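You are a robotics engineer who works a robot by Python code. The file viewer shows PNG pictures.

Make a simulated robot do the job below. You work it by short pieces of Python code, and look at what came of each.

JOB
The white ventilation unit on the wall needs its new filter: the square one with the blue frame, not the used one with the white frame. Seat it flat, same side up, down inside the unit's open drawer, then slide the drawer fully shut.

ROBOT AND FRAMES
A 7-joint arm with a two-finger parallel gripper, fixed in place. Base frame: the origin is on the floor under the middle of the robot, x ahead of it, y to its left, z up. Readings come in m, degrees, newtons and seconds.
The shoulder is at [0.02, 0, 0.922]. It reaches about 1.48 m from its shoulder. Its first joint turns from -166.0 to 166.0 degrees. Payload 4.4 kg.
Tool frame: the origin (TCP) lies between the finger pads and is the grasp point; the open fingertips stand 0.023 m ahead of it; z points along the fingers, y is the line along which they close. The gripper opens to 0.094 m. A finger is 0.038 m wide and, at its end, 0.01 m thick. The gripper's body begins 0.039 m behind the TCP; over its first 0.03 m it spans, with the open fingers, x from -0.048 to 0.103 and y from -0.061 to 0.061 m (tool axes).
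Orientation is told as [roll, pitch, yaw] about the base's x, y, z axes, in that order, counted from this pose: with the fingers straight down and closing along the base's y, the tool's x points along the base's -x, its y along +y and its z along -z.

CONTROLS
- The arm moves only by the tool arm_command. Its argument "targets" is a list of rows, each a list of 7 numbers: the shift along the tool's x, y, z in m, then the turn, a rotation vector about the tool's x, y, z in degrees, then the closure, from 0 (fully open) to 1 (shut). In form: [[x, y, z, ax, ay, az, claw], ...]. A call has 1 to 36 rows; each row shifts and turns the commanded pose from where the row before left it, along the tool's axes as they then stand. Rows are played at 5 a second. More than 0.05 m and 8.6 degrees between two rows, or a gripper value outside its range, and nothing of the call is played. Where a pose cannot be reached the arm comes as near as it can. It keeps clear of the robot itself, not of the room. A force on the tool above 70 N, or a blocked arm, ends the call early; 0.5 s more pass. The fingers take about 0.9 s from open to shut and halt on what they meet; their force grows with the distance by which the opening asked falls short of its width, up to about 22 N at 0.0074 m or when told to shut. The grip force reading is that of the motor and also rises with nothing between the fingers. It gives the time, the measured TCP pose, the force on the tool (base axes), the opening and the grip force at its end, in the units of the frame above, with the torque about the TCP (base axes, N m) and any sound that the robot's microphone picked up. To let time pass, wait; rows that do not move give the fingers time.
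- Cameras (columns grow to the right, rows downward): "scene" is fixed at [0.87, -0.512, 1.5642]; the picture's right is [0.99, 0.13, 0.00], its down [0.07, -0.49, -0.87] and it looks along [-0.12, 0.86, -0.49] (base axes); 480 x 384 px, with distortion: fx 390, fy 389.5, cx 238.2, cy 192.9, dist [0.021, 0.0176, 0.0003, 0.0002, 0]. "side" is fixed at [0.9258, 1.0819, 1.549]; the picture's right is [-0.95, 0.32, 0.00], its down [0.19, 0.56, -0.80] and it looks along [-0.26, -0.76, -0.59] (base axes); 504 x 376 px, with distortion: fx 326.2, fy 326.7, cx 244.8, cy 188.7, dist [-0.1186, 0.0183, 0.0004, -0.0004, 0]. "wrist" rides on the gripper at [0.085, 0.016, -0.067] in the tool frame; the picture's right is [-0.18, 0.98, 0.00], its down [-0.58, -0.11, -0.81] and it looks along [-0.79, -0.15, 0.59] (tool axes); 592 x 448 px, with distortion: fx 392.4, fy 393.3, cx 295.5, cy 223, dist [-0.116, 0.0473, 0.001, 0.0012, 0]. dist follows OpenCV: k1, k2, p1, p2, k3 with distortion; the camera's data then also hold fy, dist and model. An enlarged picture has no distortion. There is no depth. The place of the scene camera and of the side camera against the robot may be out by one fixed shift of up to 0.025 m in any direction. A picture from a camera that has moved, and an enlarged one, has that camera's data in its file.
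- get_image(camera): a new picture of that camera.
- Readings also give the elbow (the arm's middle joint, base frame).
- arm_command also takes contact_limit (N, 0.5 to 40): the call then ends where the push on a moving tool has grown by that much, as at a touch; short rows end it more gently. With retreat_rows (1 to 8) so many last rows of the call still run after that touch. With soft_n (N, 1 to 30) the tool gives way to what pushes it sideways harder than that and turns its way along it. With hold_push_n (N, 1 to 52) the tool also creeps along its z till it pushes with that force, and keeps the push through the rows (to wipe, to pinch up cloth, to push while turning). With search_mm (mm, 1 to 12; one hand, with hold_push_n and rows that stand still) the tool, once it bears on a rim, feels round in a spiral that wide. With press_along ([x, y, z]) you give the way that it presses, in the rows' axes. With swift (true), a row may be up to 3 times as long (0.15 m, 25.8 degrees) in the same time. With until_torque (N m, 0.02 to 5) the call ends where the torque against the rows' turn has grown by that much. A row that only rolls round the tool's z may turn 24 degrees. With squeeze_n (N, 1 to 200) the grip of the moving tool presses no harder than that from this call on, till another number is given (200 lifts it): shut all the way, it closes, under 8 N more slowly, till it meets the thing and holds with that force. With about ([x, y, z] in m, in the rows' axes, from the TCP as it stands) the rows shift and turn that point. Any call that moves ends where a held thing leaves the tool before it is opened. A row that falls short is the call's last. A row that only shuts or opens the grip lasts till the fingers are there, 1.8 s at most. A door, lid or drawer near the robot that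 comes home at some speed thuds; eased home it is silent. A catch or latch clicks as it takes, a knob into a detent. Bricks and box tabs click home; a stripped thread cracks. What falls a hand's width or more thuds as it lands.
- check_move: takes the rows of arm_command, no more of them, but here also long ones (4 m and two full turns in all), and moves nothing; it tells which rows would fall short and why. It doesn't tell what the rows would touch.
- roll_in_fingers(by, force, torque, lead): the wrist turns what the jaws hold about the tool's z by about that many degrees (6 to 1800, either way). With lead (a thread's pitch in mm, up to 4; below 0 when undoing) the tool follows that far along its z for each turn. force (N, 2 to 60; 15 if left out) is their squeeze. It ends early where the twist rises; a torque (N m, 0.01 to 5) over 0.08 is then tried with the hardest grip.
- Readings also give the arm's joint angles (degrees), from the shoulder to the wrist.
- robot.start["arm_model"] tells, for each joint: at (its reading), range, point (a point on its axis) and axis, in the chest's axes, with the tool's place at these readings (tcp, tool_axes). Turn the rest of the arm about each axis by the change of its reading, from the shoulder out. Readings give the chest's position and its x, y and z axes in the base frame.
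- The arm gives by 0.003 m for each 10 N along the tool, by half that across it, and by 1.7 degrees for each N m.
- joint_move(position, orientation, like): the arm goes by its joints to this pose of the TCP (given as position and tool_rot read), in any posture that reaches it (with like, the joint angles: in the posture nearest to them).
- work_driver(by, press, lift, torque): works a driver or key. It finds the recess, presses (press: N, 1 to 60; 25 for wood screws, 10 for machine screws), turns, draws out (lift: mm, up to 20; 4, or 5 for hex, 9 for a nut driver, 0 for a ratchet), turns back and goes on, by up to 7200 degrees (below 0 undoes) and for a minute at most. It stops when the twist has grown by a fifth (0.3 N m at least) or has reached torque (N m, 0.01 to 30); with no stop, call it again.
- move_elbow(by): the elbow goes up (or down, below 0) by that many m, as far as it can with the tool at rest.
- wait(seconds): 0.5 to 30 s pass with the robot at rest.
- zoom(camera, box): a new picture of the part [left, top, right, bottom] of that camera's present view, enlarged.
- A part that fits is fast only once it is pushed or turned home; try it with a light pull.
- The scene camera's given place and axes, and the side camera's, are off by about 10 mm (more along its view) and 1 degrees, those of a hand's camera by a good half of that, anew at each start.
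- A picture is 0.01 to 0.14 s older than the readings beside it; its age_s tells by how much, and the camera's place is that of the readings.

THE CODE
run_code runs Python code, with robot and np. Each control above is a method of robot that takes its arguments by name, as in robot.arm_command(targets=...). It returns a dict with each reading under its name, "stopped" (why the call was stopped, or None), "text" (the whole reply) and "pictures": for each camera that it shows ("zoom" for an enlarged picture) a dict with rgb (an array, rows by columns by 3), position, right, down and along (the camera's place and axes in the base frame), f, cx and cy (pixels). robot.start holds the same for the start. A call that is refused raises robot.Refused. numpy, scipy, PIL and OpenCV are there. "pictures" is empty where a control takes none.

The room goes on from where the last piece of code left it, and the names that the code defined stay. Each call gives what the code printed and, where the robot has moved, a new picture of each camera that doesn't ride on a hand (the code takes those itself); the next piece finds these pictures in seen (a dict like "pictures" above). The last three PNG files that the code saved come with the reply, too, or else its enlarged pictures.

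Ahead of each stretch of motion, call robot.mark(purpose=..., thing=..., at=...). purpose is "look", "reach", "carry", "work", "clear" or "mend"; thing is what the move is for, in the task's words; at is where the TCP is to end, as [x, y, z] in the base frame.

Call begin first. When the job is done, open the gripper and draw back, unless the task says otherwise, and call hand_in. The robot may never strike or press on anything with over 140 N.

Request:
begin()

```text
The code runs in /workdir/runs/start0.
time_s: 0.0
position: [0.6527, -0.0647, 1.3392]
tool_rot: [0.0, 0.0, 0.0]
force: [-0.2, -0.1, -0.7]
torque: [-0.03, 0.01, -0.03]
grip_width: 0.0937
gripper_force: 0.0
joint angles: [5.9, -7.9, 10.0, 99.4, 0.0, 78.5, -5.9]
elbow: [0.0352, -0.0023, 1.5914]
chest position: [0.0001, 0.0014, 0.9223]
chest axes: [[1.0, 0.0, 0.0], [0.0, 1.0, 0.0], [0.0, 0.0, 1.0]]
at 0 s; pictures: scene, side
```

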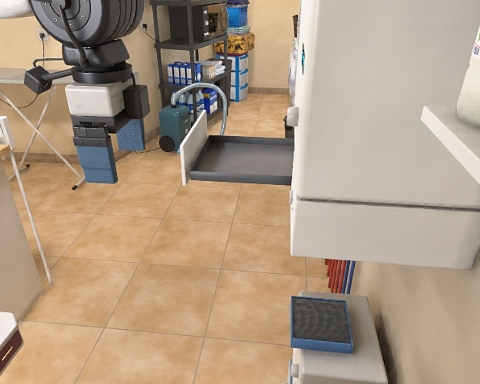

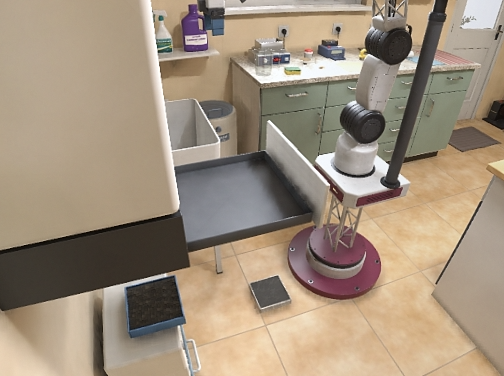

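```python
print(robot.start.keys())
print(robot.start['arm_model'])
for k,p in robot.start['pictures'].items():
    print(k,{a:(b if a!='rgb' else b.shape) for a,b in p.items()})
from PIL import Image
r=robot.get_image(camera='wrist')
p=r['pictures']['wrist']; print({a:(b if a!='rgb' else b.shape) for a,b in p.items()})
Image.fromarray(p['rgb']).save('w0.png')
for c in ['scene','side']:
    im=robot.start['pictures'][c]['rgb']
    Image.fromarray(im).resize((im.shape[1]*2,im.shape[0]*2),Image.LANCZOS).save(c+'0.png')
```

```text
dict_keys(['stopped', 'text', 'time_s', 'position', 'tool_rot', 'force', 'torque', 'grip_width', 'gripper_force', 'joint angles', 'elbow', 'chest position', 'chest axes', 'pictures', 'arm_model'])
{'at': [5.9, -7.92, 10.04, 99.42, 0.0, 78.45, -5.91], 'range': [[-164.0, 164.0], [-84.0, 118.0], [-26.0, 95.0], [2.0, 147.0], [-164.0, 164.0], [-115.0, 115.0], [-172.0, 172.0]], 'point': [[0.02, 0.0, -0.2219], [0.02, 0.0, 0.0], [-0.0263, 0.0048, 0.3348], [0.0348, -0.0015, 0.6707], [0.2392, -0.0227, 0.6787], [0.6527, -0.0654, 0.5938], [0.6527, -0.0654, 0.5238]], 'axis': [[0.0, 0.0, -1.0], [0.1029, 0.9947, 0.0], [0.1029, 0.9947, 0.0], [0.1029, 0.9947, 0.0], [0.9746, -0.1008, -0.2001], [0.1029, 0.9947, 0.0], [0.0001, -0.0001, -1.0]], 'slides': [False, False, False, False, False, False, False], 'tcp': [0.6527, -0.0654, 0.4168], 'tool_axes': [[-1.0, -0.0001, -0.0001], [-0.0001, 1.0, -0.0001], [0.0001, -0.0001, -1.0]]}
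scene {'position': array([ 0.87  , -0.512 ,  1.5642]), 'right': array([0.991, 0.134, 0.   ]), 'down': array([ 0.0657, -0.4859, -0.8716]), 'along': array([-0.1168,  0.8637, -0.4903]), 'f': 390.0, 'cx': 238.2, 'cy': 192.9, 'fy': 389.5, 'dist': array([0.021 , 0.0176, 0.0003, 0.0002, 0.    ]), 'model': 'radial', 'age_s': 0.114, 'rgb': (384, 480, 3)}
wrist {'position': array([ 0.5666, -0.0483,  1.4062]), 'right': array([ 0.184 ,  0.9829, -0.0016]), 'down': array([ 0.5812, -0.1075,  0.8066]), 'along': array([ 0.7927, -0.1494, -0.5911]), 'f': 392.4, 'cx': 295.5, 'cy': 223.0, 'fy': 393.3, 'dist': array([-0.116 ,  0.0473,  0.001 ,  0.0012,  0.    ]), 'model': 'radial', 'age_s': 0.112, 'rgb': (448, 592, 3)}
side {'position': array([0.9258, 1.0819, 1.549 ]), 'right': array([-0.9463,  0.3232,  0.    ]), 'down': array([ 0.192 ,  0.5622, -0.8044]), 'along': array([-0.26  , -0.7612, -0.5941]), 'f': 326.2, 'cx': 244.8, 'cy': 188.7, 'fy': 326.7, 'dist': array([-0.1186,  0.0183,  0.0004, -0.0004,  0.    ]), 'model': 'radial', 'age_s': 0.08, 'rgb': (376, 504, 3)}
{'position': array([ 0.5666, -0.0483,  1.4062]), 'right': array([ 0.184 ,  0.9829, -0.0016]), 'down': array([ 0.5812, -0.1075,  0.8066]), 'along': array([ 0.7927, -0.1494, -0.5911]), 'f': 392.4, 'cx': 295.5, 'cy': 223.0, 'fy': 393.3, 'dist': array([-0.116 ,  0.0473,  0.001 ,  0.0012,  0.    ]), 'model': 'radial', 'age_s': 0.112, 'rgb': (448, 592, 3)}
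at 0 s; pictures: w0.png, scene0.png, side0.png
```

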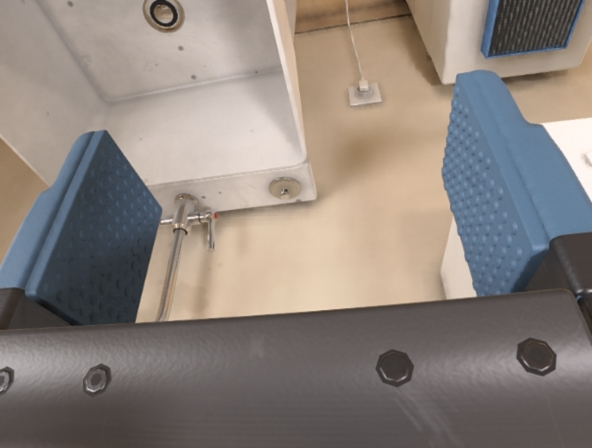

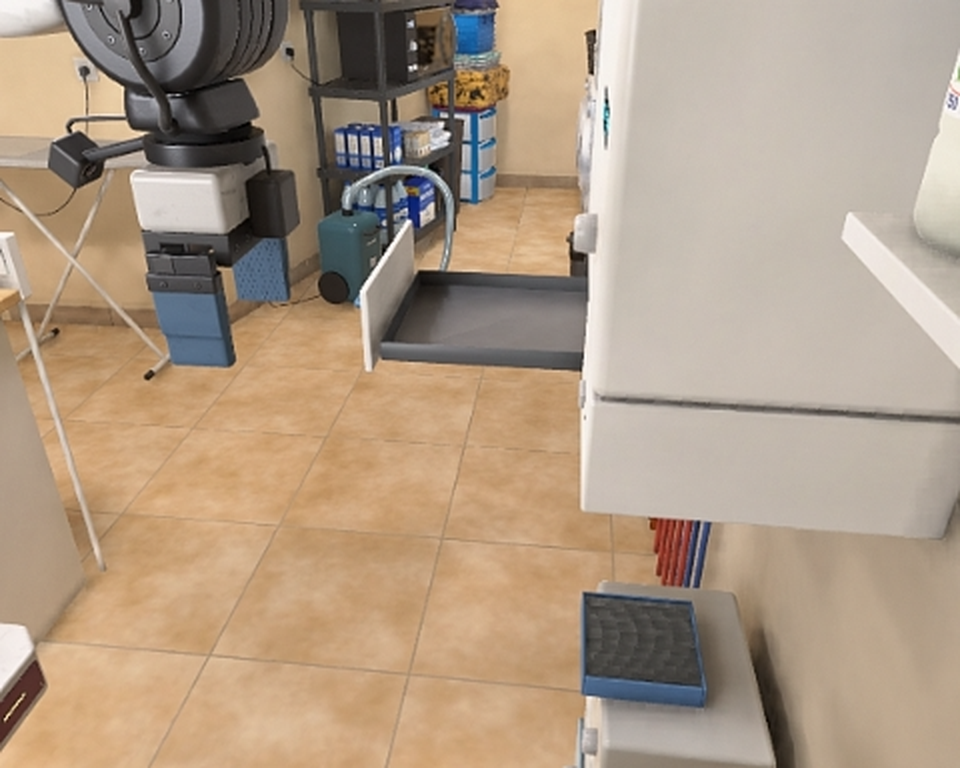

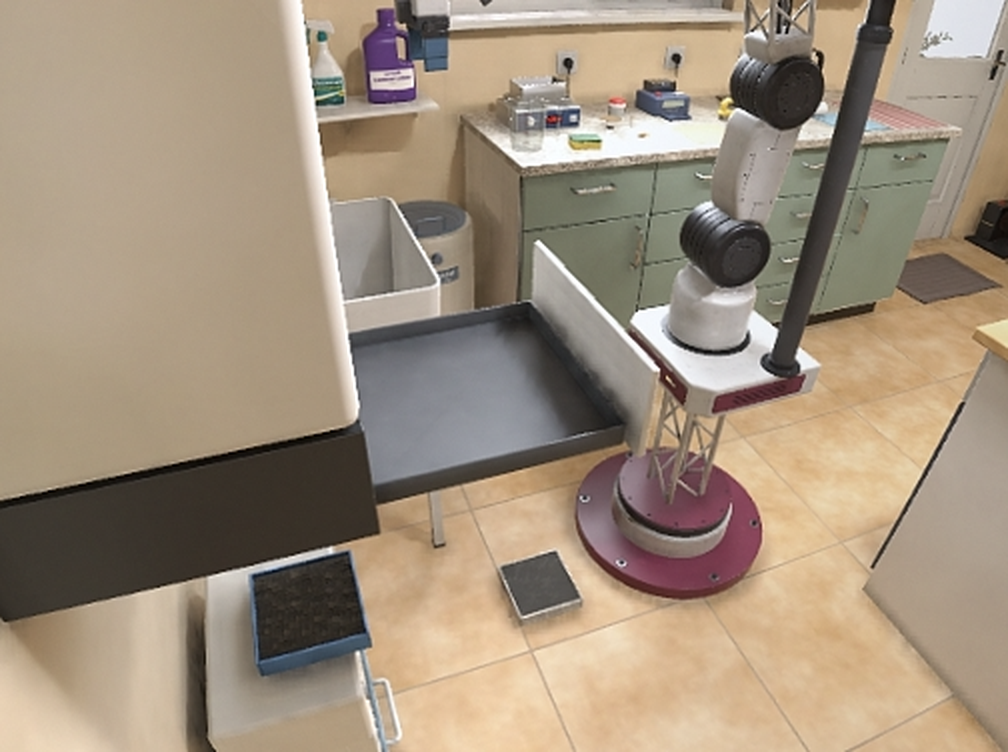

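```python
Z={}
def zoom(name,cam,box):
    r=robot.zoom(camera=cam,box=box)
    p=r['pictures']['zoom']; Z[name]=p
    print(name,{a:(b if a!='rgb' else b.shape) for a,b in p.items()})
    Image.fromarray(p['rgb']).save(name+'.png')
    return p
zoom('sc_f','scene',[270,280,390,376])
zoom('si_f','side',[100,260,220,350])
zoom('wr_f','wrist',[440,0,592,114])
```

```text
sc_f {'position': array([ 0.87  , -0.512 ,  1.5642]), 'right': array([0.991, 0.134, 0.   ]), 'down': array([ 0.0657, -0.4859, -0.8716]), 'along': array([-0.1168,  0.8637, -0.4903]), 'f': 1567.8, 'cx': -127.1, 'cy': -348.7, 'age_s': 0.114, 'rgb': (384, 480, 3)}
si_f {'position': array([0.9258, 1.0819, 1.549 ]), 'right': array([-0.9463,  0.3232,  0.    ]), 'down': array([ 0.192 ,  0.5622, -0.8044]), 'along': array([-0.26  , -0.7612, -0.5941]), 'f': 1247.2, 'cx': 591.8, 'cy': -273.8, 'age_s': 0.08, 'rgb': (376, 504, 3)}
wr_f {'position': array([ 0.5666, -0.0483,  1.4062]), 'right': array([ 0.184 ,  0.9829, -0.0016]), 'down': array([ 0.5812, -0.1075,  0.8066]), 'along': array([ 0.7927, -0.1494, -0.5911]), 'f': 1366.3, 'cx': -514.6, 'cy': 835.6, 'age_s': 0.112, 'rgb': (450, 592, 3)}
at 0 s; pictures: sc_f.png, si_f.png, wr_f.png
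```

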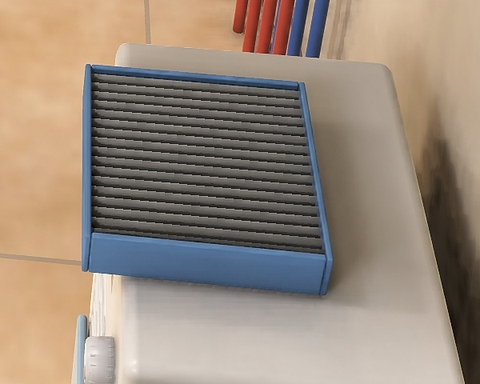

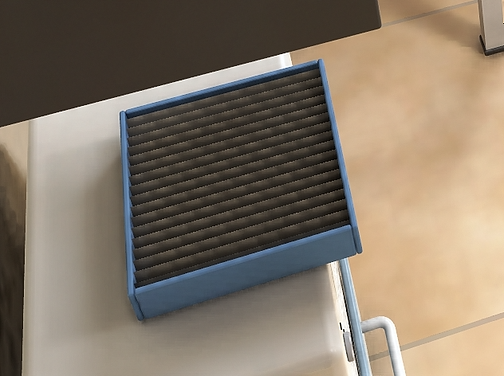

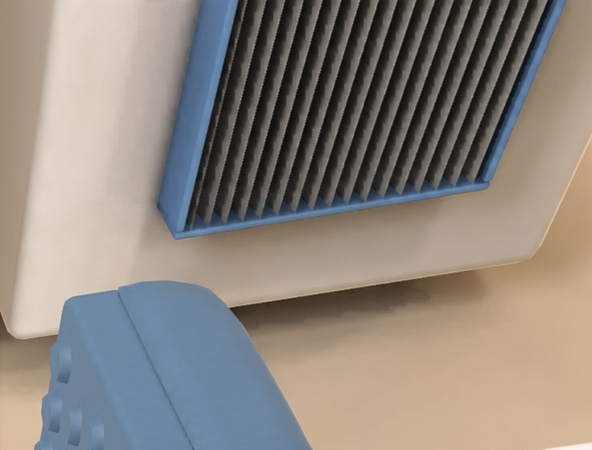

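```python
zoom('sc_d','scene',[170,95,310,207])
zoom('si_d','side',[160,110,350,252])
zoom('si_o','side',[235,260,315,320])
```

```text
sc_d {'position': array([ 0.87  , -0.512 ,  1.5642]), 'right': array([0.991, 0.134, 0.   ]), 'down': array([ 0.0657, -0.4859, -0.8716]), 'along': array([-0.1168,  0.8637, -0.4903]), 'f': 1336.8, 'cx': 233.8, 'cy': 335.6, 'age_s': 0.114, 'rgb': (384, 480, 3)}
si_d {'position': array([0.9258, 1.0819, 1.549 ]), 'right': array([-0.9463,  0.3232,  0.    ]), 'down': array([ 0.192 ,  0.5622, -0.8044]), 'along': array([-0.26  , -0.7612, -0.5941]), 'f': 849.7, 'cx': 224.1, 'cy': 208.8, 'age_s': 0.08, 'rgb': (376, 504, 3)}
si_o {'position': array([0.9258, 1.0819, 1.549 ]), 'right': array([-0.9463,  0.3232,  0.    ]), 'down': array([ 0.192 ,  0.5622, -0.8044]), 'along': array([-0.26  , -0.7612, -0.5941]), 'f': 1955.3, 'cx': 65.7, 'cy': -429.2, 'age_s': 0.08, 'rgb': (376, 504, 3)}
at 0 s; pictures: sc_d.png, si_d.png, si_o.png
```

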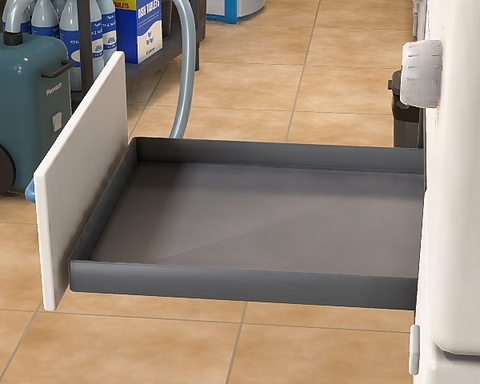

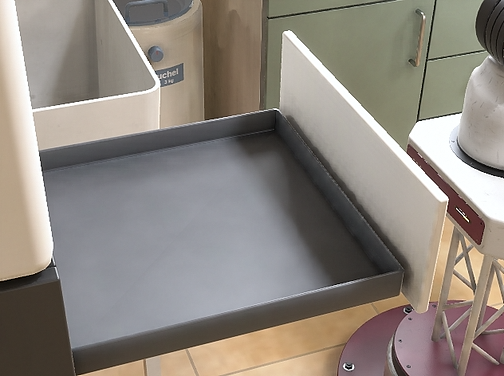

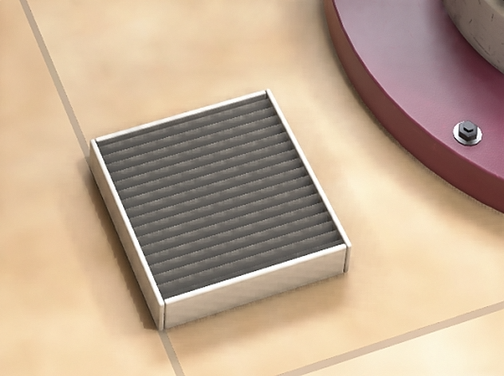

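```python
import cv2
def ray(p,u,v):
    if 'dist' in p and p.get('dist') is not None:
        K=np.array([[p['f'],0,p['cx']],[0,p.get('fy',p['f']),p['cy']],[0,0,1]])
        x,y=cv2.undistortPoints(np.array([[[u,v]]],float),K,np.array(p['dist'],float))[0,0]
    else:
        x=(u-p['cx'])/p['f']; y=(v-p['cy'])/p.get('fy',p['f'])
    d=np.array(p['along'])+x*np.array(p['right'])+y*np.array(p['down'])
    return np.array(p['position'],float),d/np.linalg.norm(d)
def tri(*obs):
    A=np.zeros((3,3));b=np.zeros(3);rs=[]
    for p,u,v in obs:
        o,d=ray(p,u,v);M=np.eye(3)-np.outer(d,d);A+=M;b+=M@o;rs.append((o,M))
    X=np.linalg.solve(A,b)
    return X,[round(float(np.linalg.norm(M@(X-o))),4) for o,M in rs]
def onz(p,u,v,z,ax=2):
    o,d=ray(p,u,v);return o+d*(z-o[ax])/d[ax]
def proj(p,X):
    d=np.array(X)-p['position'];x=d@p['right']/(d@p['along']);y=d@p['down']/(d@p['along'])
    if p.get('dist') is not None:
        k1,k2,p1,p2,k3=p['dist'];r=x*x+y*y;s=1+k1*r+k2*r*r+k3*r**3
        x,y=x*s+2*p1*x*y+p2*(r+2*x*x),y*s+p1*(r+2*y*y)+2*p2*x*y
    return np.array([p['cx']+p['f']*x,p['cy']+p.get('fy',p['f'])*y])
np.set_printoptions(precision=4,suppress=True)
a,b,w=Z['sc_f'],Z['si_f'],Z['wr_f']
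print('lowx,highy',tri((a,86,66),(b,357,226)))
print('highx,highy',tri((a,304,83),(b,130,293)),tri((a,304,83),(b,130,293),(w,489,187)))
print('highx,lowy',tri((a,332,257),(b,121,113)),tri((a,332,257),(b,121,113),(w,176,238)))
print('lowx,lowy',tri((a,84,236),(b,322,60)))
a,b=Z['sc_d'],Z['si_d']
print('front top lowy',tri((a,37,177),(b,286,31)))
print('front top highy',tri((a,120,51),(b,444,199)))
print('tray top lowx lowy',tri((a,70,261),(b,277,109)))
print('tray top lowx highy',tri((a,135,138),(b,403,270)))
```

```text
lowx,highy (array([0.9185, 0.4762, 0.6187]), [0.0023, 0.0023])
highx,highy (array([1.0959, 0.4779, 0.6217]), [0.0015, 0.0015]) (array([1.0972, 0.4701, 0.6156]), [0.01, 0.0034, 0.0109])
highx,lowy (array([1.0973, 0.303 , 0.6219]), [0.0008, 0.0008]) (array([1.0977, 0.294 , 0.6165]), [0.0104, 0.0037, 0.0116])
lowx,lowy (array([0.9195, 0.3   , 0.6191]), [0.0018, 0.0018])
front top lowy (array([0.6111, 0.3572, 1.1897]), [0.0024, 0.0024])
front top highy (array([0.6091, 0.6583, 1.1889]), [0.0033, 0.0033])
tray top lowx lowy (array([0.6258, 0.3772, 1.1139]), [0.0022, 0.0022])
tray top lowx highy (array([0.6234, 0.6426, 1.1116]), [0.003, 0.003])
at 0 s; pictures: none, as the robot has not moved
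```

```python
a,b,w=Z['sc_f'],Z['si_f'],Z['wr_f']
print('bottom lowx lowy',onz(a,84,270,0.300,1), 'top',onz(a,84,236,0.300,1))
print('bottom highx lowy',onz(a,326,295,0.303,1),'top',onz(a,332,257,0.303,1))
print('bottom lowx highy',onz(b,360,254,0.476,1),onz(b,357,226,0.476,1))
print('bottom highx highy',onz(b,139,322,0.478,1),onz(b,130,293,0.478,1))
for uv in [(118,45),(120,380),(114,280),(388,66),(458,380)]: print('cab sc',uv,onz(a,*uv,0.583))
for uv in [(288,52),(330,265),(340,262),(352,376),(30,122),(22,376)]: print('cab si',uv,onz(b,*uv,0.583))
a,b=Z['sc_d'],Z['si_d']
print('tray bottom outer',onz(a,71,291,0.377,1),onz(a,415,309,0.377,1),'top',onz(a,417,279,0.377,1))
print('tray floor far',onz(a,138,161,0.640,1),onz(a,422,173,0.640,1),'top',onz(a,423,149,0.642,1))
print('side floor',onz(b,275,130,0.380,1),onz(b,45,170,0.380,1),'top',onz(b,40,151,0.377,1))
print('side outer',onz(b,401,294,0.6426,1),onz(b,73,349,0.6426,1))
print('front bottom',onz(a,48,310,0.357,1),onz(b,424,312,0.658,1))
zoom('sc_c','scene',[270,320,350,384])
zoom('si_c','side',[130,300,230,376])
zoom('sc_g','scene',[20,40,200,190])
```

```text
bottom lowx lowy [0.9201 0.3    0.5824] top [0.9177 0.3    0.6191]
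bottom highx lowy [1.0979 0.303  0.5808] top [1.0965 0.303  0.6218]
bottom lowx highy [0.9228 0.476  0.5784] [0.9208 0.476  0.6185]
bottom highx highy [1.0993 0.478  0.5804] [1.0973 0.478  0.6223]
cab sc (118, 45) [0.9456 0.5432 0.583 ]
cab sc (120, 380) [0.9466 0.2101 0.583 ]
cab sc (114, 280) [0.9424 0.2935 0.583 ]
cab sc (388, 66) [1.1779 0.5486 0.583 ]
cab sc (458, 380) [1.1807 0.2418 0.583 ]
cab si (288, 52) [0.9506 0.2494 0.583 ]
cab si (330, 265) [0.9479 0.4805 0.583 ]
cab si (340, 262) [0.9397 0.4806 0.583 ]
cab si (352, 376) [0.9468 0.5762 0.583 ]
cab si (30, 122) [1.1842 0.2535 0.583 ]
cab si (22, 376) [1.1855 0.4946 0.583 ]
tray bottom outer [0.6233 0.377  1.0894] [0.8862 0.377  1.0926] top [0.886  0.377  1.1177]
tray floor far [0.6234 0.64   1.0916] [0.888  0.64   1.0941] top [0.8873 0.642  1.1166]
side floor [0.6301 0.38   1.0897] [0.8689 0.38   1.0914] top [0.8706 0.377  1.1117]
side outer [0.6242 0.6426 1.0841] [0.8895 0.6426 1.1091]
front bottom [0.6098 0.357  1.0825] [0.6102 0.658  1.0736]
sc_c {'position': array([ 0.87  , -0.512 ,  1.5642]), 'right': array([0.991, 0.134, 0.   ]), 'down': array([ 0.0657, -0.4859, -0.8716]), 'along': array([-0.1168,  0.8637, -0.4903]), 'f': 2350.2, 'cx': -190.3, 'cy': -762.3, 'age_s': 0.114, 'rgb': (384, 480, 3)}
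si_c {'position': array([0.9258, 1.0819, 1.549 ]), 'right': array([-0.9463,  0.3232,  0.    ]), 'down': array([ 0.192 ,  0.5622, -0.8044]), 'along': array([-0.26  , -0.7612, -0.5941]), 'f': 1442.6, 'cx': 553.4, 'cy': -498.2, 'age_s': 0.08, 'rgb': (376, 504, 3)}
sc_g {'position': array([ 0.87  , -0.512 ,  1.5642]), 'right': array([0.991, 0.134, 0.   ]), 'down': array([ 0.0657, -0.4859, -0.8716]), 'along': array([-0.1168,  0.8637, -0.4903]), 'f': 1000.5, 'cx': 566.5, 'cy': 391.3, 'age_s': 0.114, 'rgb': (384, 480, 3)}
at 0 s; pictures: sc_c.png, si_c.png, sc_g.png
```

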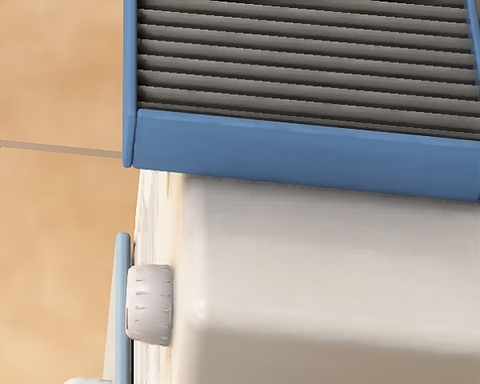

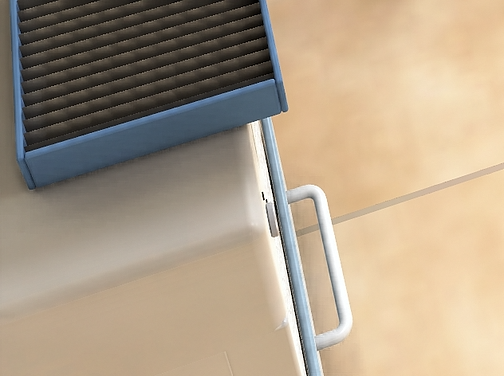

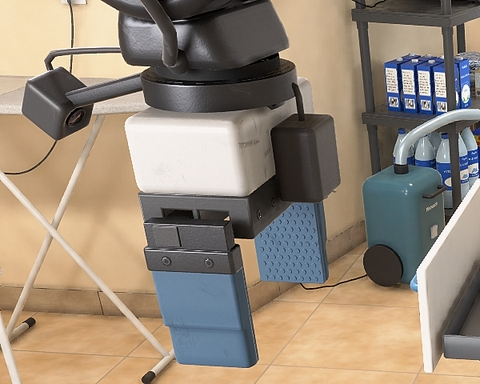

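```python
a,b=Z['sc_c'],Z['si_c']
print('knob',tri((a,130,303),(b,275,218)))
S,D=robot.start['pictures']['scene'],robot.start['pictures']['side'];W=robot.start['pictures']['wrist']
for x in [1.19,1.21,1.23]:
    print(x,'scene',onz(S,471,268,x,0),'side',onz(D,5,310,x,0))
for y in [0.25,0.28,0.3,0.33]:
    print(y,onz(S,291,256,y,1),onz(S,298,198,y,1),onz(W,441,272,y,1),onz(W,545,123,y,1))
for y in [0.66,0.69,0.72]:
    print(y,onz(D,189,267,y,1),onz(D,180,212,y,1))
print(onz(W,350,22,0.0),onz(W,350,22,0.08),onz(W,365,95,1.22,0))
zoom('sc_u','scene',[240,0,480,300])
zoom('wr_u','wrist',[400,90,592,310])
zoom('si_u','side',[0,130,230,330])
```

```text
knob (array([0.9425, 0.4125, 0.3272]), [0.0054, 0.0054])
1.19 scene [1.19   0.0539 1.1273] side [1.19   0.7181 1.127 ]
1.21 scene [1.21   0.0893 1.1   ] side [1.21   0.6905 1.0951]
1.23 scene [1.23   0.1247 1.0726] side [1.23   0.663  1.0632]
0.25 [0.8964 0.25   0.9653] [0.9012 0.25   1.1287] [1.9135 0.25   0.7011] [0.9913 0.25   0.9549]
0.28 [0.8974 0.28   0.9417] [0.9024 0.28   1.1116] [2.0489 0.28   0.6302] [1.034  0.28   0.9096]
0.3 [0.8981 0.3    0.9259] [0.9032 0.3    1.1001] [2.1392 0.3    0.583 ] [1.0624 0.3    0.8793]
0.33 [0.8992 0.33   0.9024] [0.9045 0.33   1.083 ] [2.2747 0.33   0.5121] [1.1052 0.33   0.8339]
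0.66 [0.8948 0.66   1.0603] [0.895  0.66   1.1989]
0.69 [0.897 0.69  1.095] [0.8972 0.69   1.2238]
0.72 [0.8992 0.72   1.1298] [0.8994 0.72   1.2487]
[1.2748 0.0179 0.    ] [1.2345 0.0141 0.08  ] [1.22   0.0165 0.5211]
sc_u {'position': array([ 0.87  , -0.512 ,  1.5642]), 'right': array([0.991, 0.134, 0.   ]), 'down': array([ 0.0657, -0.4859, -0.8716]), 'along': array([-0.1168,  0.8637, -0.4903]), 'f': 500.6, 'cx': 171.3, 'cy': 246.5, 'age_s': 0.114, 'rgb': (384, 480, 3)}
wr_u {'position': array([ 0.5666, -0.0483,  1.4062]), 'right': array([ 0.184 ,  0.9829, -0.0016]), 'down': array([ 0.5812, -0.1075,  0.8066]), 'along': array([ 0.7927, -0.1494, -0.5911]), 'f': 758.3, 'cx': -28.5, 'cy': 273.3, 'age_s': 0.112, 'rgb': (450, 592, 3)}
si_u {'position': array([0.9258, 1.0819, 1.549 ]), 'right': array([-0.9463,  0.3232,  0.    ]), 'down': array([ 0.192 ,  0.5622, -0.8044]), 'along': array([-0.26  , -0.7612, -0.5941]), 'f': 562.1, 'cx': 496.7, 'cy': 108.9, 'age_s': 0.08, 'rgb': (376, 504, 3)}
at 0 s; pictures: sc_u.png, wr_u.png, si_u.png
```

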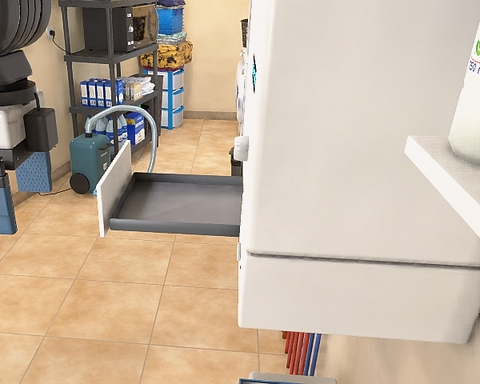

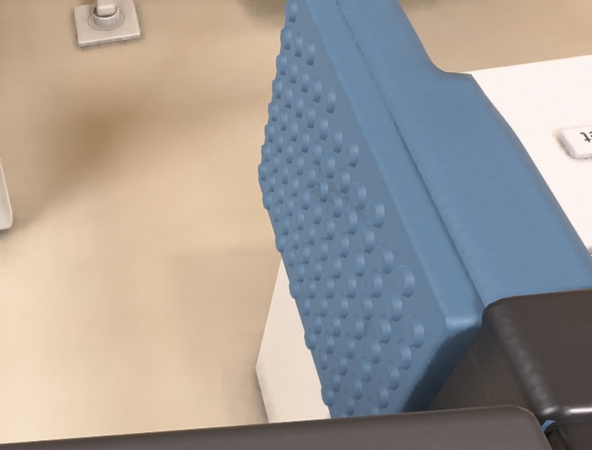

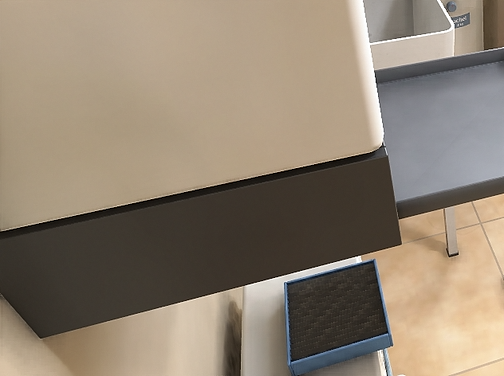

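```python
from scipy.spatial.transform import Rotation as Rot, Slerp
from scipy.optimize import least_squares
AM=robot.start['arm_model']; CH=np.array(robot.start['chest position'])
q0=np.array(AM['at']);PT=np.array(AM['point']);AX=np.array(AM['axis']);AX/=np.linalg.norm(AX,axis=1)[:,None]
RNG=np.array(AM['range']);R0=np.diag([-1.,1,-1])
def fk(q):
    R=np.eye(3);t=np.zeros(3);pts=[];axs=[]
    for i in range(7):
        pts.append(R@PT[i]+t+CH);axs.append(R@AX[i])
        Ri=Rot.from_rotvec(AX[i]*np.radians(q[i]-q0[i])).as_matrix()
        t=R@(PT[i]-Ri@PT[i])+t;R=R@Ri
    return R@np.array(AM['tcp'])+t+CH,R@R0,np.array(pts),np.array(axs)
def rpy2R(r): return Rot.from_euler('xyz',r,degrees=True).as_matrix()@R0
def R2rpy(R): return Rot.from_matrix(R@R0.T).as_euler('xyz',degrees=True)
def ik_local(p,R,q,fix3=None):
    q=np.array(q,float)
    if fix3 is not None:q[2]=fix3
    for it in range(200):
        P,Rr,pts,axs=fk(q)
        e=np.r_[p-P,Rot.from_matrix(R@Rr.T).as_rotvec()]
        if np.linalg.norm(e)<1e-6:break
        J=np.array([np.r_[np.cross(axs[i],P-pts[i]),axs[i]] for i in range(7)]).T
        if fix3 is not None:J[:,2]=0
        dq=J.T@np.linalg.solve(J@J.T+1e-5*np.eye(6),e)
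        m=np.abs(dq).max()
        if m>0.15:dq*=0.15/m
        q=np.clip(q+np.degrees(dq),RNG[:,0],RNG[:,1])
    return q
def hand(az,pitch):
    # fingers along azimuth az, pitched down, closing in the vertical plane, camera (tool x) on the left
    a,t=np.radians([az,pitch])
    z=np.array([np.cos(a)*np.cos(t),np.sin(a)*np.cos(t),-np.sin(t)]);x=np.array([-np.sin(a),np.cos(a),0])
    return np.c_[x,np.cross(z,x),z]
BOX={'front':([0.60,0.355,1.075],[0.625,0.66,1.192]),'tray':([0.62,0.375,1.085],[0.89,0.645,1.116]),'unit':([0.87,0.10,1.07],[1.22,0.68,1.9]),
 'cab':([0.94,0.24,0],[1.19,0.56,0.58]),'sink':([0.68,-0.75,0.45],[1.22,-0.15,0.9])}
def bd(P,b): return np.linalg.norm(np.maximum(np.maximum(np.array(b[0])-P,P-np.array(b[1])),0),axis=-1)
def clear(q):
    P,R,pts,axs=fk(q);out={}
    for n,(A,B) in {'upper':(pts[2],pts[3]),'fore1':(pts[3],pts[4]),'fore2':(pts[4],pts[5]),'hand':(pts[5],P)}.items():
        L=A+np.linspace(0,1,15)[:,None]*(B-A)
        d={k:bd(L,b).min() for k,b in BOX.items()};k=min(d,key=d.get);out[n]=(k,round(float(d[k]),3))
    return out
Rg=hand(0,0);print(Rg,R2rpy(Rg))
for j3 in [10,40,60,75,85]:
    q=ik_local(np.array([0.92,0.388,0.60]),Rg,[-28,30,j3,60,30,-50,60],fix3=j3);print(q.round(1),fk(q)[0],fk(q)[2][3],clear(q))
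def rows_to(p0,Ra,p1,Rb,claw):
    return list(Ra.T@(p1-p0))+list(np.degrees(Rot.from_matrix(Ra.T@Rb).as_rotvec()))+[claw]
r=robot.check_move(targets=[[float(v) for v in rows_to(np.array(robot.start['position']),R0,np.array([0.82,0.388,0.6]),Rg,0)]])
print(r)
print([onz(W,*uv,0.85) for uv in [(268,0),(305,160)]],[onz(D,*uv,0.85) for uv in [(218,143),(196,99)]])
```

```text
[[-0.  0.  1.]
 [ 1.  0.  0.]
 [ 0.  1. -0.]] [ 90.   0. -90.]
[-28.1  57.2  10.   98.2  28.9 -77.1  83. ] [0.92  0.388 0.6  ] [0.5621 0.2912 1.1914] {'upper': ('front', 0.074), 'fore1': ('front', 0.033), 'fore2': ('front', 0.071), 'hand': ('cab', 0.028)}
[-28.1  41.9  40.   78.8  29.5 -73.1  80.6] [0.92  0.388 0.6  ] [0.5204 0.2689 1.1728] {'upper': ('front', 0.117), 'fore1': ('front', 0.055), 'fore2': ('front', 0.082), 'hand': ('cab', 0.028)}
[-28.1  32.1  60.   63.3  30.5 -68.5  77.8] [0.92  0.388 0.6  ] [0.4748 0.2446 1.1471] {'upper': ('front', 0.167), 'fore1': ('front', 0.091), 'fore2': ('front', 0.103), 'hand': ('cab', 0.028)}
[-28.1  25.4  75.   49.9  31.6 -64.1  75. ] [0.92  0.388 0.6  ] [0.4334 0.2224 1.1182] {'upper': ('front', 0.213), 'fore1': ('front', 0.128), 'fore2': ('front', 0.132), 'hand': ('cab', 0.028)}
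[-28.1  21.6  85.   39.9  32.7 -60.9  72.6] [0.92  0.388 0.6  ] [0.4031 0.2062 1.0932] {'upper': ('front', 0.247), 'fore1': ('front', 0.157), 'fore2': ('front', 0.157), 'hand': ('cab', 0.028)}
{'stopped': None, 'text': 'would fall short: row 1 (row 1: joint 3, 5 at its end (1 is at the shoulder); short by 0.308 m and 42.0 degrees; another posture of the arm reaches the last pose)', 'would fall short': 'row 1 (row 1: joint 3, 5 at its end (1 is at the shoulder); short by 0.308 m and 42.0 degrees; another posture of the arm reaches the last pose)', 'pictures': {}}
[array([ 0.7947, -0.1308,  0.85  ]), array([ 1.1096, -0.1319,  0.85  ])] [array([ 0.6223, -0.1771,  0.85  ]), array([ 0.6049, -0.7409,  0.85  ])]
at 0 s; pictures: scene, side
```

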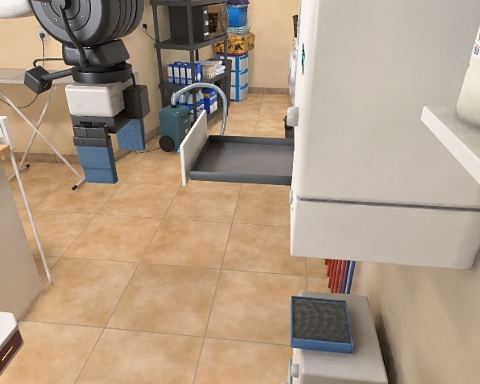

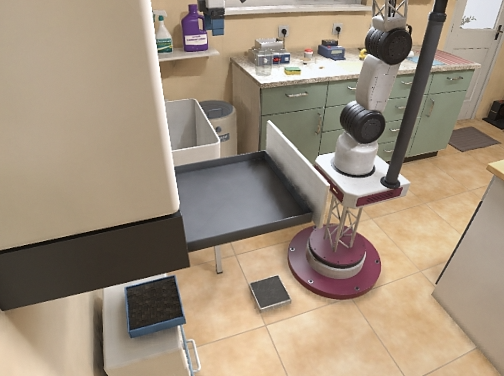

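```python
BOX['sink']=([0.60,-0.75,0.45],[1.22,-0.13,0.87])
qpre=ik_local(np.array([0.84,0.385,0.60]),Rg,[-28,30,78,60,30,-50,60],fix3=78);print(qpre,clear(qpre))
pa=fk(q0)[0];pb=fk(qpre)[0]
for s in np.linspace(0,1,11):
    q=q0+s*(qpre-q0);P=fk(q)[0];u=(pb-pa)/np.linalg.norm(pb-pa)
    print(round(s,1),P,round(np.linalg.norm(np.cross(P-pa,u)),3),clear(q))
q=qpre
for p,az,pi in [([0.92,0.388,0.6],0,0),([0.85,0.36,0.65],3,0),([0.72,0.25,0.76],20,0),([0.64,0.12,0.92],40,0),([0.63,0.08,1.08],60,0),([0.70,0.13,1.22],80,5),([0.76,0.3,1.25],90,15),([0.76,0.45,1.17],90,20),([0.76,0.45,1.15],90,35),([0.76,0.4,1.25],90,40),([0.55,0.3,1.28],45,20),([0.5,0.5,1.15],0,15),([0.55,0.5,1.15],0,15),([0.85,0.5,1.15],0,15)]:
    q=ik_local(np.array(p),hand(az,pi),q);print(p,az,pi,q.round(0),np.linalg.norm(fk(q)[0]-p).round(4),clear(q))
```

```text
[-30.8262  19.7871  78.      57.4337  33.3099 -68.9035  76.6907] {'upper': ('front', 0.237), 'fore1': ('front', 0.141), 'fore2': ('front', 0.141), 'hand': ('cab', 0.102)}
0.0 [ 0.6528 -0.064   1.3391] 0.0 {'upper': ('front', 0.719), 'fore1': ('unit', 0.642), 'fore2': ('unit', 0.272), 'hand': ('unit', 0.272)}
0.1 [ 0.7462 -0.0176  1.2709] 0.074 {'upper': ('front', 0.694), 'fore1': ('unit', 0.569), 'fore2': ('unit', 0.198), 'hand': ('unit', 0.171)}
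0.2 [0.8268 0.0372 1.1992] 0.134 {'upper': ('front', 0.653), 'fore1': ('unit', 0.501), 'fore2': ('unit', 0.128), 'hand': ('unit', 0.076)}
0.3 [0.8922 0.0968 1.1245] 0.179 {'upper': ('front', 0.596), 'fore1': ('unit', 0.439), 'fore2': ('unit', 0.066), 'hand': ('unit', 0.003)}
0.4 [0.9405 0.1575 1.0474] 0.208 {'upper': ('front', 0.527), 'fore1': ('front', 0.379), 'fore2': ('unit', 0.035), 'hand': ('unit', 0.0)}
0.5 [0.9705 0.2157 0.9688] 0.218 {'upper': ('front', 0.458), 'fore1': ('front', 0.302), 'fore2': ('unit', 0.025), 'hand': ('unit', 0.006)}
0.6 [0.9814 0.2686 0.8897] 0.21 {'upper': ('front', 0.39), 'fore1': ('front', 0.229), 'fore2': ('unit', 0.079), 'hand': ('unit', 0.086)}
0.7 [0.9732 0.3135 0.8116] 0.183 {'upper': ('front', 0.328), 'fore1': ('front', 0.168), 'fore2': ('front', 0.128), 'hand': ('unit', 0.189)}
0.8 [0.9462 0.3487 0.736 ] 0.138 {'upper': ('front', 0.276), 'fore1': ('front', 0.132), 'fore2': ('front', 0.102), 'hand': ('cab', 0.156)}
0.9 [0.9013 0.3727 0.6649] 0.077 {'upper': ('front', 0.245), 'fore1': ('front', 0.11), 'fore2': ('front', 0.104), 'hand': ('cab', 0.093)}
1.0 [0.84  0.385 0.6  ] 0.0 {'upper': ('front', 0.237), 'fore1': ('front', 0.141), 'fore2': ('front', 0.141), 'hand': ('cab', 0.102)}
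[0.92, 0.388, 0.6] 0 0 [-28.  26.  74.  51.  31. -65.  75.] 0.0 {'upper': ('front', 0.209), 'fore1': ('front', 0.125), 'fore2': ('front', 0.129), 'hand': ('cab', 0.028)}
[0.85, 0.36, 0.65] 3 0 [-28.  14.  79.  61.  28. -66.  78.] 0.0 {'upper': ('front', 0.264), 'fore1': ('front', 0.141), 'fore2': ('front', 0.141), 'hand': ('cab', 0.114)}
[0.72, 0.25, 0.76] 20 0 [-19. -12.  84.  84.  -1. -66.  90.] 0.0 {'upper': ('front', 0.439), 'fore1': ('front', 0.306), 'fore2': ('front', 0.26), 'hand': ('cab', 0.284)}
[0.64, 0.12, 0.92] 40 0 [ -1. -29.  75. 102. -44. -66. 112.] 0.0 {'upper': ('front', 0.631), 'fore1': ('front', 0.485), 'fore2': ('sink', 0.174), 'hand': ('sink', 0.174)}
[0.63, 0.08, 1.08] 60 0 [  8. -31.  62. 103. -74. -74. 134.] 0.0 {'upper': ('front', 0.707), 'fore1': ('front', 0.558), 'fore2': ('sink', 0.225), 'hand': ('sink', 0.225)}
[0.7, 0.13, 1.22] 80 5 [  4. -22.  52.  90. -91. -82. 151.] 0.0 {'upper': ('front', 0.686), 'fore1': ('front', 0.541), 'fore2': ('unit', 0.247), 'hand': ('unit', 0.17)}
[0.76, 0.3, 1.25] 90 15 [ -10.  -13.   47.   79. -100.  -75.  159.] 0.0 {'upper': ('front', 0.617), 'fore1': ('front', 0.458), 'fore2': ('unit', 0.11), 'hand': ('unit', 0.11)}
[0.76, 0.45, 1.17] 90 20 [-21.  -7.  49.  76. -99. -63. 158.] 0.0 {'upper': ('front', 0.548), 'fore1': ('front', 0.366), 'fore2': ('unit', 0.11), 'hand': ('tray', 0.054)}
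[0.76, 0.45, 1.15] 90 35 [ -22.   -6.   45.   77. -116.  -58.  168.] 0.0 {'upper': ('front', 0.549), 'fore1': ('front', 0.369), 'fore2': ('unit', 0.11), 'hand': ('tray', 0.034)}
[0.76, 0.4, 1.25] 90 40 [ -20.    8.    8.   97. -124.  -61.  172.] 0.0 {'upper': ('front', 0.602), 'fore1': ('front', 0.455), 'fore2': ('unit', 0.11), 'hand': ('unit', 0.11)}
[0.55, 0.3, 1.28] 45 20 [-24. -24.  17. 123. -77. -21. 159.] 0.0 {'upper': ('sink', 0.797), 'fore1': ('front', 0.697), 'fore2': ('front', 0.283), 'hand': ('front', 0.115)}
[0.5, 0.5, 1.15] 0 15 [-58. -62.  95.  63. -82.  57. 172.] 0.1368 {'upper': ('sink', 0.757), 'fore1': ('front', 0.59), 'fore2': ('front', 0.315), 'hand': ('front', 0.147)}
[0.55, 0.5, 1.15] 0 15 [-54. -58.  95.  59. -82.  53. 172.] 0.1405 {'upper': ('front', 0.733), 'fore1': ('front', 0.561), 'fore2': ('front', 0.271), 'hand': ('front', 0.116)}
[0.85, 0.5, 1.15] 0 15 [-37. -24.  95.  25. -80.  37. 172.] 0.0941 {'upper': ('front', 0.495), 'fore1': ('front', 0.313), 'fore2': ('front', 0.093), 'hand': ('unit', 0.021)}
at 0 s; pictures: none, as the robot has not moved
```

```python
def hand(az,pitch):
    # camera (tool x) on the right
    a,t=np.radians([az,pitch])
    z=np.array([np.cos(a)*np.cos(t),np.sin(a)*np.cos(t),-np.sin(t)]);x=-np.array([-np.sin(a),np.cos(a),0])
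    return np.c_[x,np.cross(z,x),z]
Rg=hand(0,0)
HP=np.array([[x,y,z] for x in(-0.02,0.02) for y in(-0.061,0.061) for z in(0.023,-0.04)]+[[x,y,z] for x in(-0.06,0.118) for y in(-0.045,0.045) for z in(-0.04,-0.11)])
def handclear(P,R,pts=HP):
    L=P+pts@R.T;d={k:bd(L,b).min() for k,b in BOX.items()};k=min(d,key=d.get);return k,round(float(d[k]),3)
for p,az,pi,j3 in [([0.72,0.28,0.70],10,10,85),([0.68,0.22,0.78],12,18,80),([0.66,0.16,0.88],12,25,75),([0.66,0.33,0.62],0,0,88)]:
    qw=ik_local(np.array(p),hand(az,pi),[-20,0,j3,80,10,-50,-100],fix3=j3);print(p,qw.round(1))
    pa=fk(q0)[0];pb=fk(qw)[0];u=(pb-pa)/np.linalg.norm(pb-pa)
    for s in np.linspace(0,1,9):
        q=q0+s*(qw-q0);P,R,pts,_=fk(q);c=clear(q)
        print('  ',round(s,2),P,round(np.linalg.norm(np.cross(P-pa,u)),3),handclear(P,R),c['fore2'],c['fore1'],pts[2].round(2))
print('knob',onz(Z['sc_d'],441,73,0.888,0),onz(Z['sc_d'],402,73,0.2,1),onz(Z['sc_d'],412,348,0.17,1), onz(W,590,160,0.885,0),onz(W,545,123,0.888,0),onz(W,441,272,1.21,0))
```

```text
[0.72, 0.28, 0.7] [-25.2  -8.   85.   79.8  17.7 -57.8 -97. ]
   0.0 [ 0.6528 -0.064   1.3391] 0.0 ('unit', 0.197) ('unit', 0.272) ('unit', 0.642) [-0.03  0.01  1.26]
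   0.12 [ 0.7271 -0.0175  1.2533] 0.065 ('unit', 0.12) ('unit', 0.213) ('unit', 0.587) [-0.03  0.    1.26]
   0.25 [0.7849 0.0359 1.1666] 0.113 ('unit', 0.07) ('unit', 0.165) ('unit', 0.537) [-0.03 -0.    1.26]
   0.38 [0.8241 0.0919 1.0803] 0.144 ('unit', 0.009) ('unit', 0.137) ('front', 0.47) [-0.03 -0.    1.26]
   0.5 [0.8434 0.1461 0.9956] 0.154 ('unit', 0.0) ('unit', 0.139) ('front', 0.404) [-0.03 -0.01  1.26]
   0.62 [0.8421 0.195  0.9137] 0.145 ('unit', 0.077) ('unit', 0.167) ('front', 0.342) [-0.03 -0.01  1.26]
   0.75 [0.8205 0.2351 0.8361] 0.116 ('unit', 0.167) ('front', 0.18) ('front', 0.294) [-0.02 -0.01  1.26]
   0.88 [0.7793 0.2641 0.7644] 0.067 ('cab', 0.198) ('front', 0.192) ('front', 0.27) [-0.02 -0.02  1.26]
   1.0 [0.72 0.28 0.7 ] 0.0 ('cab', 0.212) ('front', 0.232) ('front', 0.269) [-0.02 -0.02  1.26]
[0.68, 0.22, 0.78] [-20.3 -20.3  80.   93.1  11.2 -45.2 -95.3]
   0.0 [ 0.6528 -0.064   1.3391] 0.0 ('unit', 0.197) ('unit', 0.272) ('unit', 0.642) [-0.03  0.01  1.26]
   0.12 [ 0.7036 -0.026   1.2608] 0.047 ('unit', 0.143) ('unit', 0.233) ('unit', 0.608) [-0.04  0.    1.26]
   0.25 [0.7422 0.0161 1.1833] 0.082 ('unit', 0.111) ('unit', 0.204) ('front', 0.569) [-0.04  0.    1.25]
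   0.38 [0.7673 0.0597 1.1074] 0.103 ('unit', 0.067) ('unit', 0.19) ('front', 0.521) [-0.05 -0.    1.25]
   0.5 [0.7783 0.1024 1.0341] 0.111 ('unit', 0.04) ('unit', 0.196) ('front', 0.473) [-0.06 -0.01  1.25]
   0.62 [0.7747 0.1417 0.964 ] 0.104 ('unit', 0.083) ('unit', 0.219) ('front', 0.429) [-0.07 -0.02  1.25]
   0.75 [0.7568 0.1755 0.8978] 0.083 ('unit', 0.144) ('front', 0.218) ('front', 0.393) [-0.08 -0.02  1.25]
   0.88 [0.725  0.202  0.8363] 0.048 ('front', 0.184) ('front', 0.23) ('front', 0.367) [-0.08 -0.03  1.24]
   1.0 [0.68 0.22 0.78] 0.0 ('sink', 0.21) ('front', 0.267) ('front', 0.357) [-0.09 -0.04  1.24]
[0.66, 0.16, 0.88] [-14.5 -32.4  75.  100.3   4.9 -28.  -93.2]
   0.0 [ 0.6528 -0.064   1.3391] 0.0 ('unit', 0.197) ('unit', 0.272) ('unit', 0.642) [-0.03  0.01  1.26]
   0.12 [ 0.6823 -0.0356  1.2755] 0.029 ('unit', 0.165) ('unit', 0.252) ('unit', 0.629) [-0.04  0.01  1.25]
   0.25 [ 0.7045 -0.0051  1.213 ] 0.05 ('unit', 0.149) ('unit', 0.24) ('front', 0.603) [-0.06  0.    1.25]
   0.38 [0.7187 0.0264 1.152 ] 0.063 ('unit', 0.123) ('unit', 0.238) ('front', 0.573) [-0.08 -0.    1.25]
   0.5 [0.7245 0.0578 1.0928] 0.068 ('unit', 0.104) ('unit', 0.246) ('front', 0.544) [-0.1  -0.01  1.24]
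   0.62 [0.7215 0.0879 1.0358] 0.064 ('unit', 0.088) ('unit', 0.264) ('front', 0.517) [-0.11 -0.01  1.23]
   0.75 [0.7097 0.1156 0.9813] 0.051 ('unit', 0.115) ('front', 0.262) ('front', 0.493) [-0.13 -0.02  1.23]
   0.88 [0.6891 0.1399 0.9293] 0.03 ('sink', 0.154) ('front', 0.254) ('front', 0.475) [-0.14 -0.03  1.22]
   1.0 [0.66 0.16 0.88] 0.0 ('sink', 0.154) ('front', 0.276) ('front', 0.463) [-0.16 -0.04  1.21]
[0.66, 0.33, 0.62] [-35.4   2.5  88.   73.8  36.4 -77.3 -99.2]
   0.0 [ 0.6528 -0.064   1.3391] 0.0 ('unit', 0.197) ('unit', 0.272) ('unit', 0.642) [-0.03  0.01  1.26]
   0.12 [0.7466 0.004  1.242 ] 0.094 ('unit', 0.095) ('unit', 0.192) ('unit', 0.569) [-0.02  0.    1.26]
   0.25 [0.8161 0.0807 1.1434] 0.164 ('unit', 0.038) ('unit', 0.13) ('front', 0.503) [-0.01 -0.    1.26]
   0.38 [0.8583 0.1573 1.0444] 0.209 ('unit', 0.0) ('unit', 0.11) ('front', 0.416) [-0.   -0.    1.26]
   0.5 [0.8719 0.2259 0.9466] 0.225 ('unit', 0.024) ('unit', 0.122) ('front', 0.33) [ 0.   -0.    1.26]
   0.62 [0.857  0.2806 0.852 ] 0.21 ('unit', 0.117) ('front', 0.134) ('front', 0.255) [ 0.01 -0.    1.26]
   0.75 [0.8149 0.3172 0.7636] 0.166 ('cab', 0.174) ('front', 0.131) ('front', 0.211) [0.02 0.   1.26]
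   0.88 [0.748  0.3337 0.6851] 0.095 ('cab', 0.186) ('front', 0.176) ('front', 0.207) [0.03 0.01 1.26]
   1.0 [0.66 0.33 0.62] 0.0 ('cab', 0.257) ('front', 0.234) ('front', 0.234) [0.03 0.01 1.26]
knob [0.888  0.2261 1.3238] [0.8663 0.2    1.3314] [0.8824 0.17   1.1767] [0.885  0.1974 1.1296] [0.888  0.1775 1.0647] [1.21   0.0942 1.0694]
at 0 s; pictures: none, as the robot has not moved
```

```python
from scipy.interpolate import CubicSpline, PchipInterpolator
ST={}
def upd(r,show=True):
    ST['p']=np.array(r['position']);ST['R']=rpy2R(r['tool_rot']);ST['q']=np.array(r['joint angles']);ST['r']=r
    if show: print({k:r[k] for k in ['stopped','time_s','position','tool_rot','force','torque','grip_width','gripper_force','joint angles','elbow'] if k in r}); print([l for l in r['text'].split('\n') if not any(l.startswith(k) for k in ['time_s','position','tool_rot','force','torque','grip','joint','elbow','chest'])])
    return r
def azpitch(R):
    z=R[:,2];return np.degrees(np.arctan2(z[1],z[0])),-np.degrees(np.arcsin(z[2]))
def path(way,step=0.04,ang=7.0,ramp=3,start=None):
    # way: [x,y,z,az,pitch,claw]; smooth spline from the present pose, eased at both ends
    p,R=start if start else (ST['p'],ST['R'])
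    Wp=np.array([list(p)+list(azpitch(R))+[ST.get('claw',0)]]+way,float)
    def cost(d): return np.maximum(np.linalg.norm(d[:,:3],axis=1)/step,np.linalg.norm(d[:,3:5],axis=1)/ang)
    t=np.r_[0,np.cumsum(cost(np.diff(Wp,axis=0))+1e-6)]
    f=PchipInterpolator(t,Wp);tt=np.linspace(0,t[-1],600);s=np.r_[0,np.cumsum(cost(np.diff(f(tt),axis=0))+1e-9)]
    n=1
    while True:
        v=np.array([min(1,(i+1)/(ramp+1),(n-i)/(ramp+1)) for i in range(n)])
        if v.sum()>=s[-1]:break
        n+=1
    X=f(np.interp(np.cumsum(v)/v.sum()*s[-1],s,tt))
    return [(x[:3],hand(x[3],x[4]),float(np.clip(x[5],0,1))) for x in X]
def torows(poses,start=None):
    p,R=start if start else (ST['p'],ST['R']);rows=[]
    for P,Q,c in poses:
        rows.append([float(v) for v in rows_to(p,R,P,Q,c)]);p,R=P,Q
    return rows
pw=np.array([0.65,0.17,0.86]);Rw=hand(10,22)
qw=ik_local(pw,Rw,[-20,0,75,80,10,-50,-100],fix3=75);print(qw)
print([handclear(*fk(q0+s*(qw-q0))[:2]) for s in np.linspace(0,1,11)])
robot.mark(purpose='reach',thing='new filter with the blue frame',at=[0.916,0.385,0.60])
r=upd(robot.joint_move(position=pw.tolist(),orientation=R2rpy(Rw).tolist(),like=qw.tolist()))
print(ST['R'],Rw)
```

```text
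[-16.6549 -30.1248  75.     101.619   10.8099 -34.8499 -96.4099]
[('unit', 0.197), ('unit', 0.167), ('unit', 0.147), ('unit', 0.132), ('unit', 0.107), ('unit', 0.09), ('unit', 0.083), ('unit', 0.107), ('unit', 0.146), ('sink', 0.163), ('sink', 0.17)]
{'stopped': None, 'time_s': 4.2, 'position': [0.65, 0.1698, 0.8594], 'tool_rot': [-67.8, -0.4, 100.0], 'force': [-0.1, 0.1, 0.7], 'torque': [-0.02, 0.02, -0.01], 'grip_width': 0.0937, 'gripper_force': 0.1, 'joint angles': [-16.8, -28.5, 73.1, 102.7, 10.6, -35.5, -95.8], 'elbow': [0.1285, 0.0334, 1.4274]}
[]
[[ 0.1736 -0.3732  0.9113]
 [-0.9848 -0.0592  0.1634]
 [-0.007  -0.9258 -0.3778]] [[ 0.1736 -0.3689  0.9131]
 [-0.9848 -0.065   0.161 ]
 [-0.     -0.9272 -0.3746]]
at 4 s; pictures: scene, side
```

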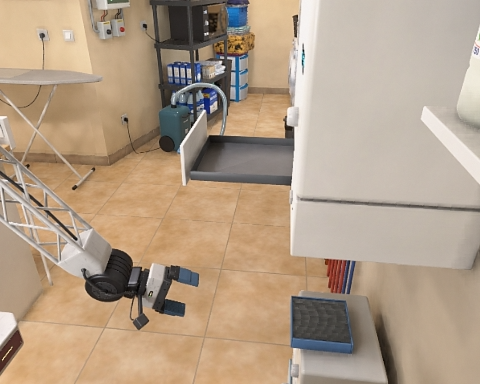

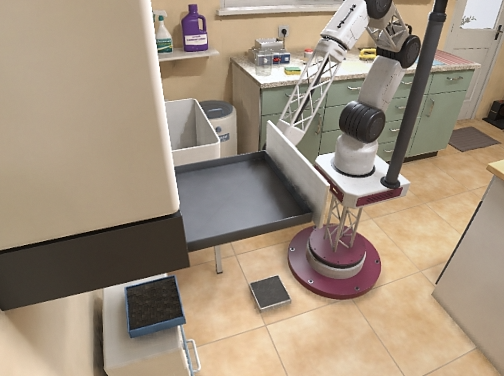

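```python
def wrist(name,scale=2):
    p=robot.get_image(camera='wrist')['pictures']['wrist'];Z[name]=p
    im=p['rgb'];Image.fromarray(im).resize((im.shape[1]*scale,im.shape[0]*scale),Image.LANCZOS).save(name+'.png');return p
wrist('w1')
zoom('sc_g1','scene',[110,250,215,334]);P1=(ST['p'].copy(),ST['R'].copy())
poses=path([[0.73,0.32,0.67,3,5,0],[0.83,0.383,0.603,0,0,0]])
rows=torows(poses);print(len(rows));print(robot.check_move(targets=rows)['text'])
q=ST['q']
for P,R,c in poses:
    q=ik_local(P,R,q);print(P,q.round(0),clear(q)['fore1'],clear(ik_local(P,R,q,fix3=20))['fore1'],handclear(P,R))
```

```text
sc_g1 {'position': array([ 0.87  , -0.512 ,  1.5642]), 'right': array([0.991, 0.134, 0.   ]), 'down': array([ 0.0657, -0.4859, -0.8716]), 'along': array([-0.1168,  0.8637, -0.4903]), 'f': 1786.6, 'cx': 585.7, 'cy': -261.1, 'age_s': 0.097, 'rgb': (384, 480, 3)}
13
every row is in reach
[0.6505 0.1757 0.8515] [-17. -28.  74. 102.  11. -37. -96.] ('front', 0.434) ('front', 0.343) ('sink', 0.175)
[0.6521 0.1874 0.8357] [-19. -26.  75. 101.  14. -40. -97.] ('front', 0.417) ('front', 0.317) ('sink', 0.187)
[0.6564 0.205  0.8124] [-21. -24.  78.  98.  17. -45. -98.] ('front', 0.39) ('front', 0.278) ('sink', 0.205)
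[0.6653 0.2284 0.7819] [-23. -20.  80.  94.  20. -50. -99.] ('front', 0.354) ('front', 0.228) ('sink', 0.229)
[0.6776 0.2515 0.7524] [-25. -16.  82.  89.  23. -55. -99.] ('front', 0.32) ('front', 0.183) ('sink', 0.253)
[0.6927 0.2743 0.724 ] [ -27.  -11.   84.   84.   26.  -59. -100.] ('front', 0.288) ('front', 0.147) ('cab', 0.246)
[0.7101 0.2969 0.6967] [ -29.   -7.   85.   79.   28.  -63. -100.] ('front', 0.256) ('front', 0.115) ('cab', 0.22)
[0.7294 0.3194 0.6707] [ -30.   -1.   86.   73.   30.  -65. -101.] ('front', 0.225) ('front', 0.086) ('cab', 0.194)
[0.7533 0.3403 0.6474] [ -31.    4.   86.   68.   32.  -67. -102.] ('front', 0.197) ('front', 0.061) ('cab', 0.167)
[0.7822 0.3585 0.6277] [ -31.    9.   85.   62.   33.  -68. -103.] ('front', 0.175) ('front', 0.043) ('cab', 0.136)
[0.8056 0.3711 0.6148] [ -31.   13.   84.   59.   33.  -68. -103.] ('front', 0.162) ('front', 0.034) ('cab', 0.112)
[0.8218 0.3791 0.6068] [ -31.   16.   83.   56.   34.  -68. -104.] ('front', 0.156) ('front', 0.03) ('cab', 0.095)
[0.83  0.383 0.603] [ -31.   17.   82.   55.   34.  -68. -104.] ('front', 0.153) ('front', 0.028) ('cab', 0.087)
at 4 s; pictures: scene, side, w1.png, sc_g1.png
```

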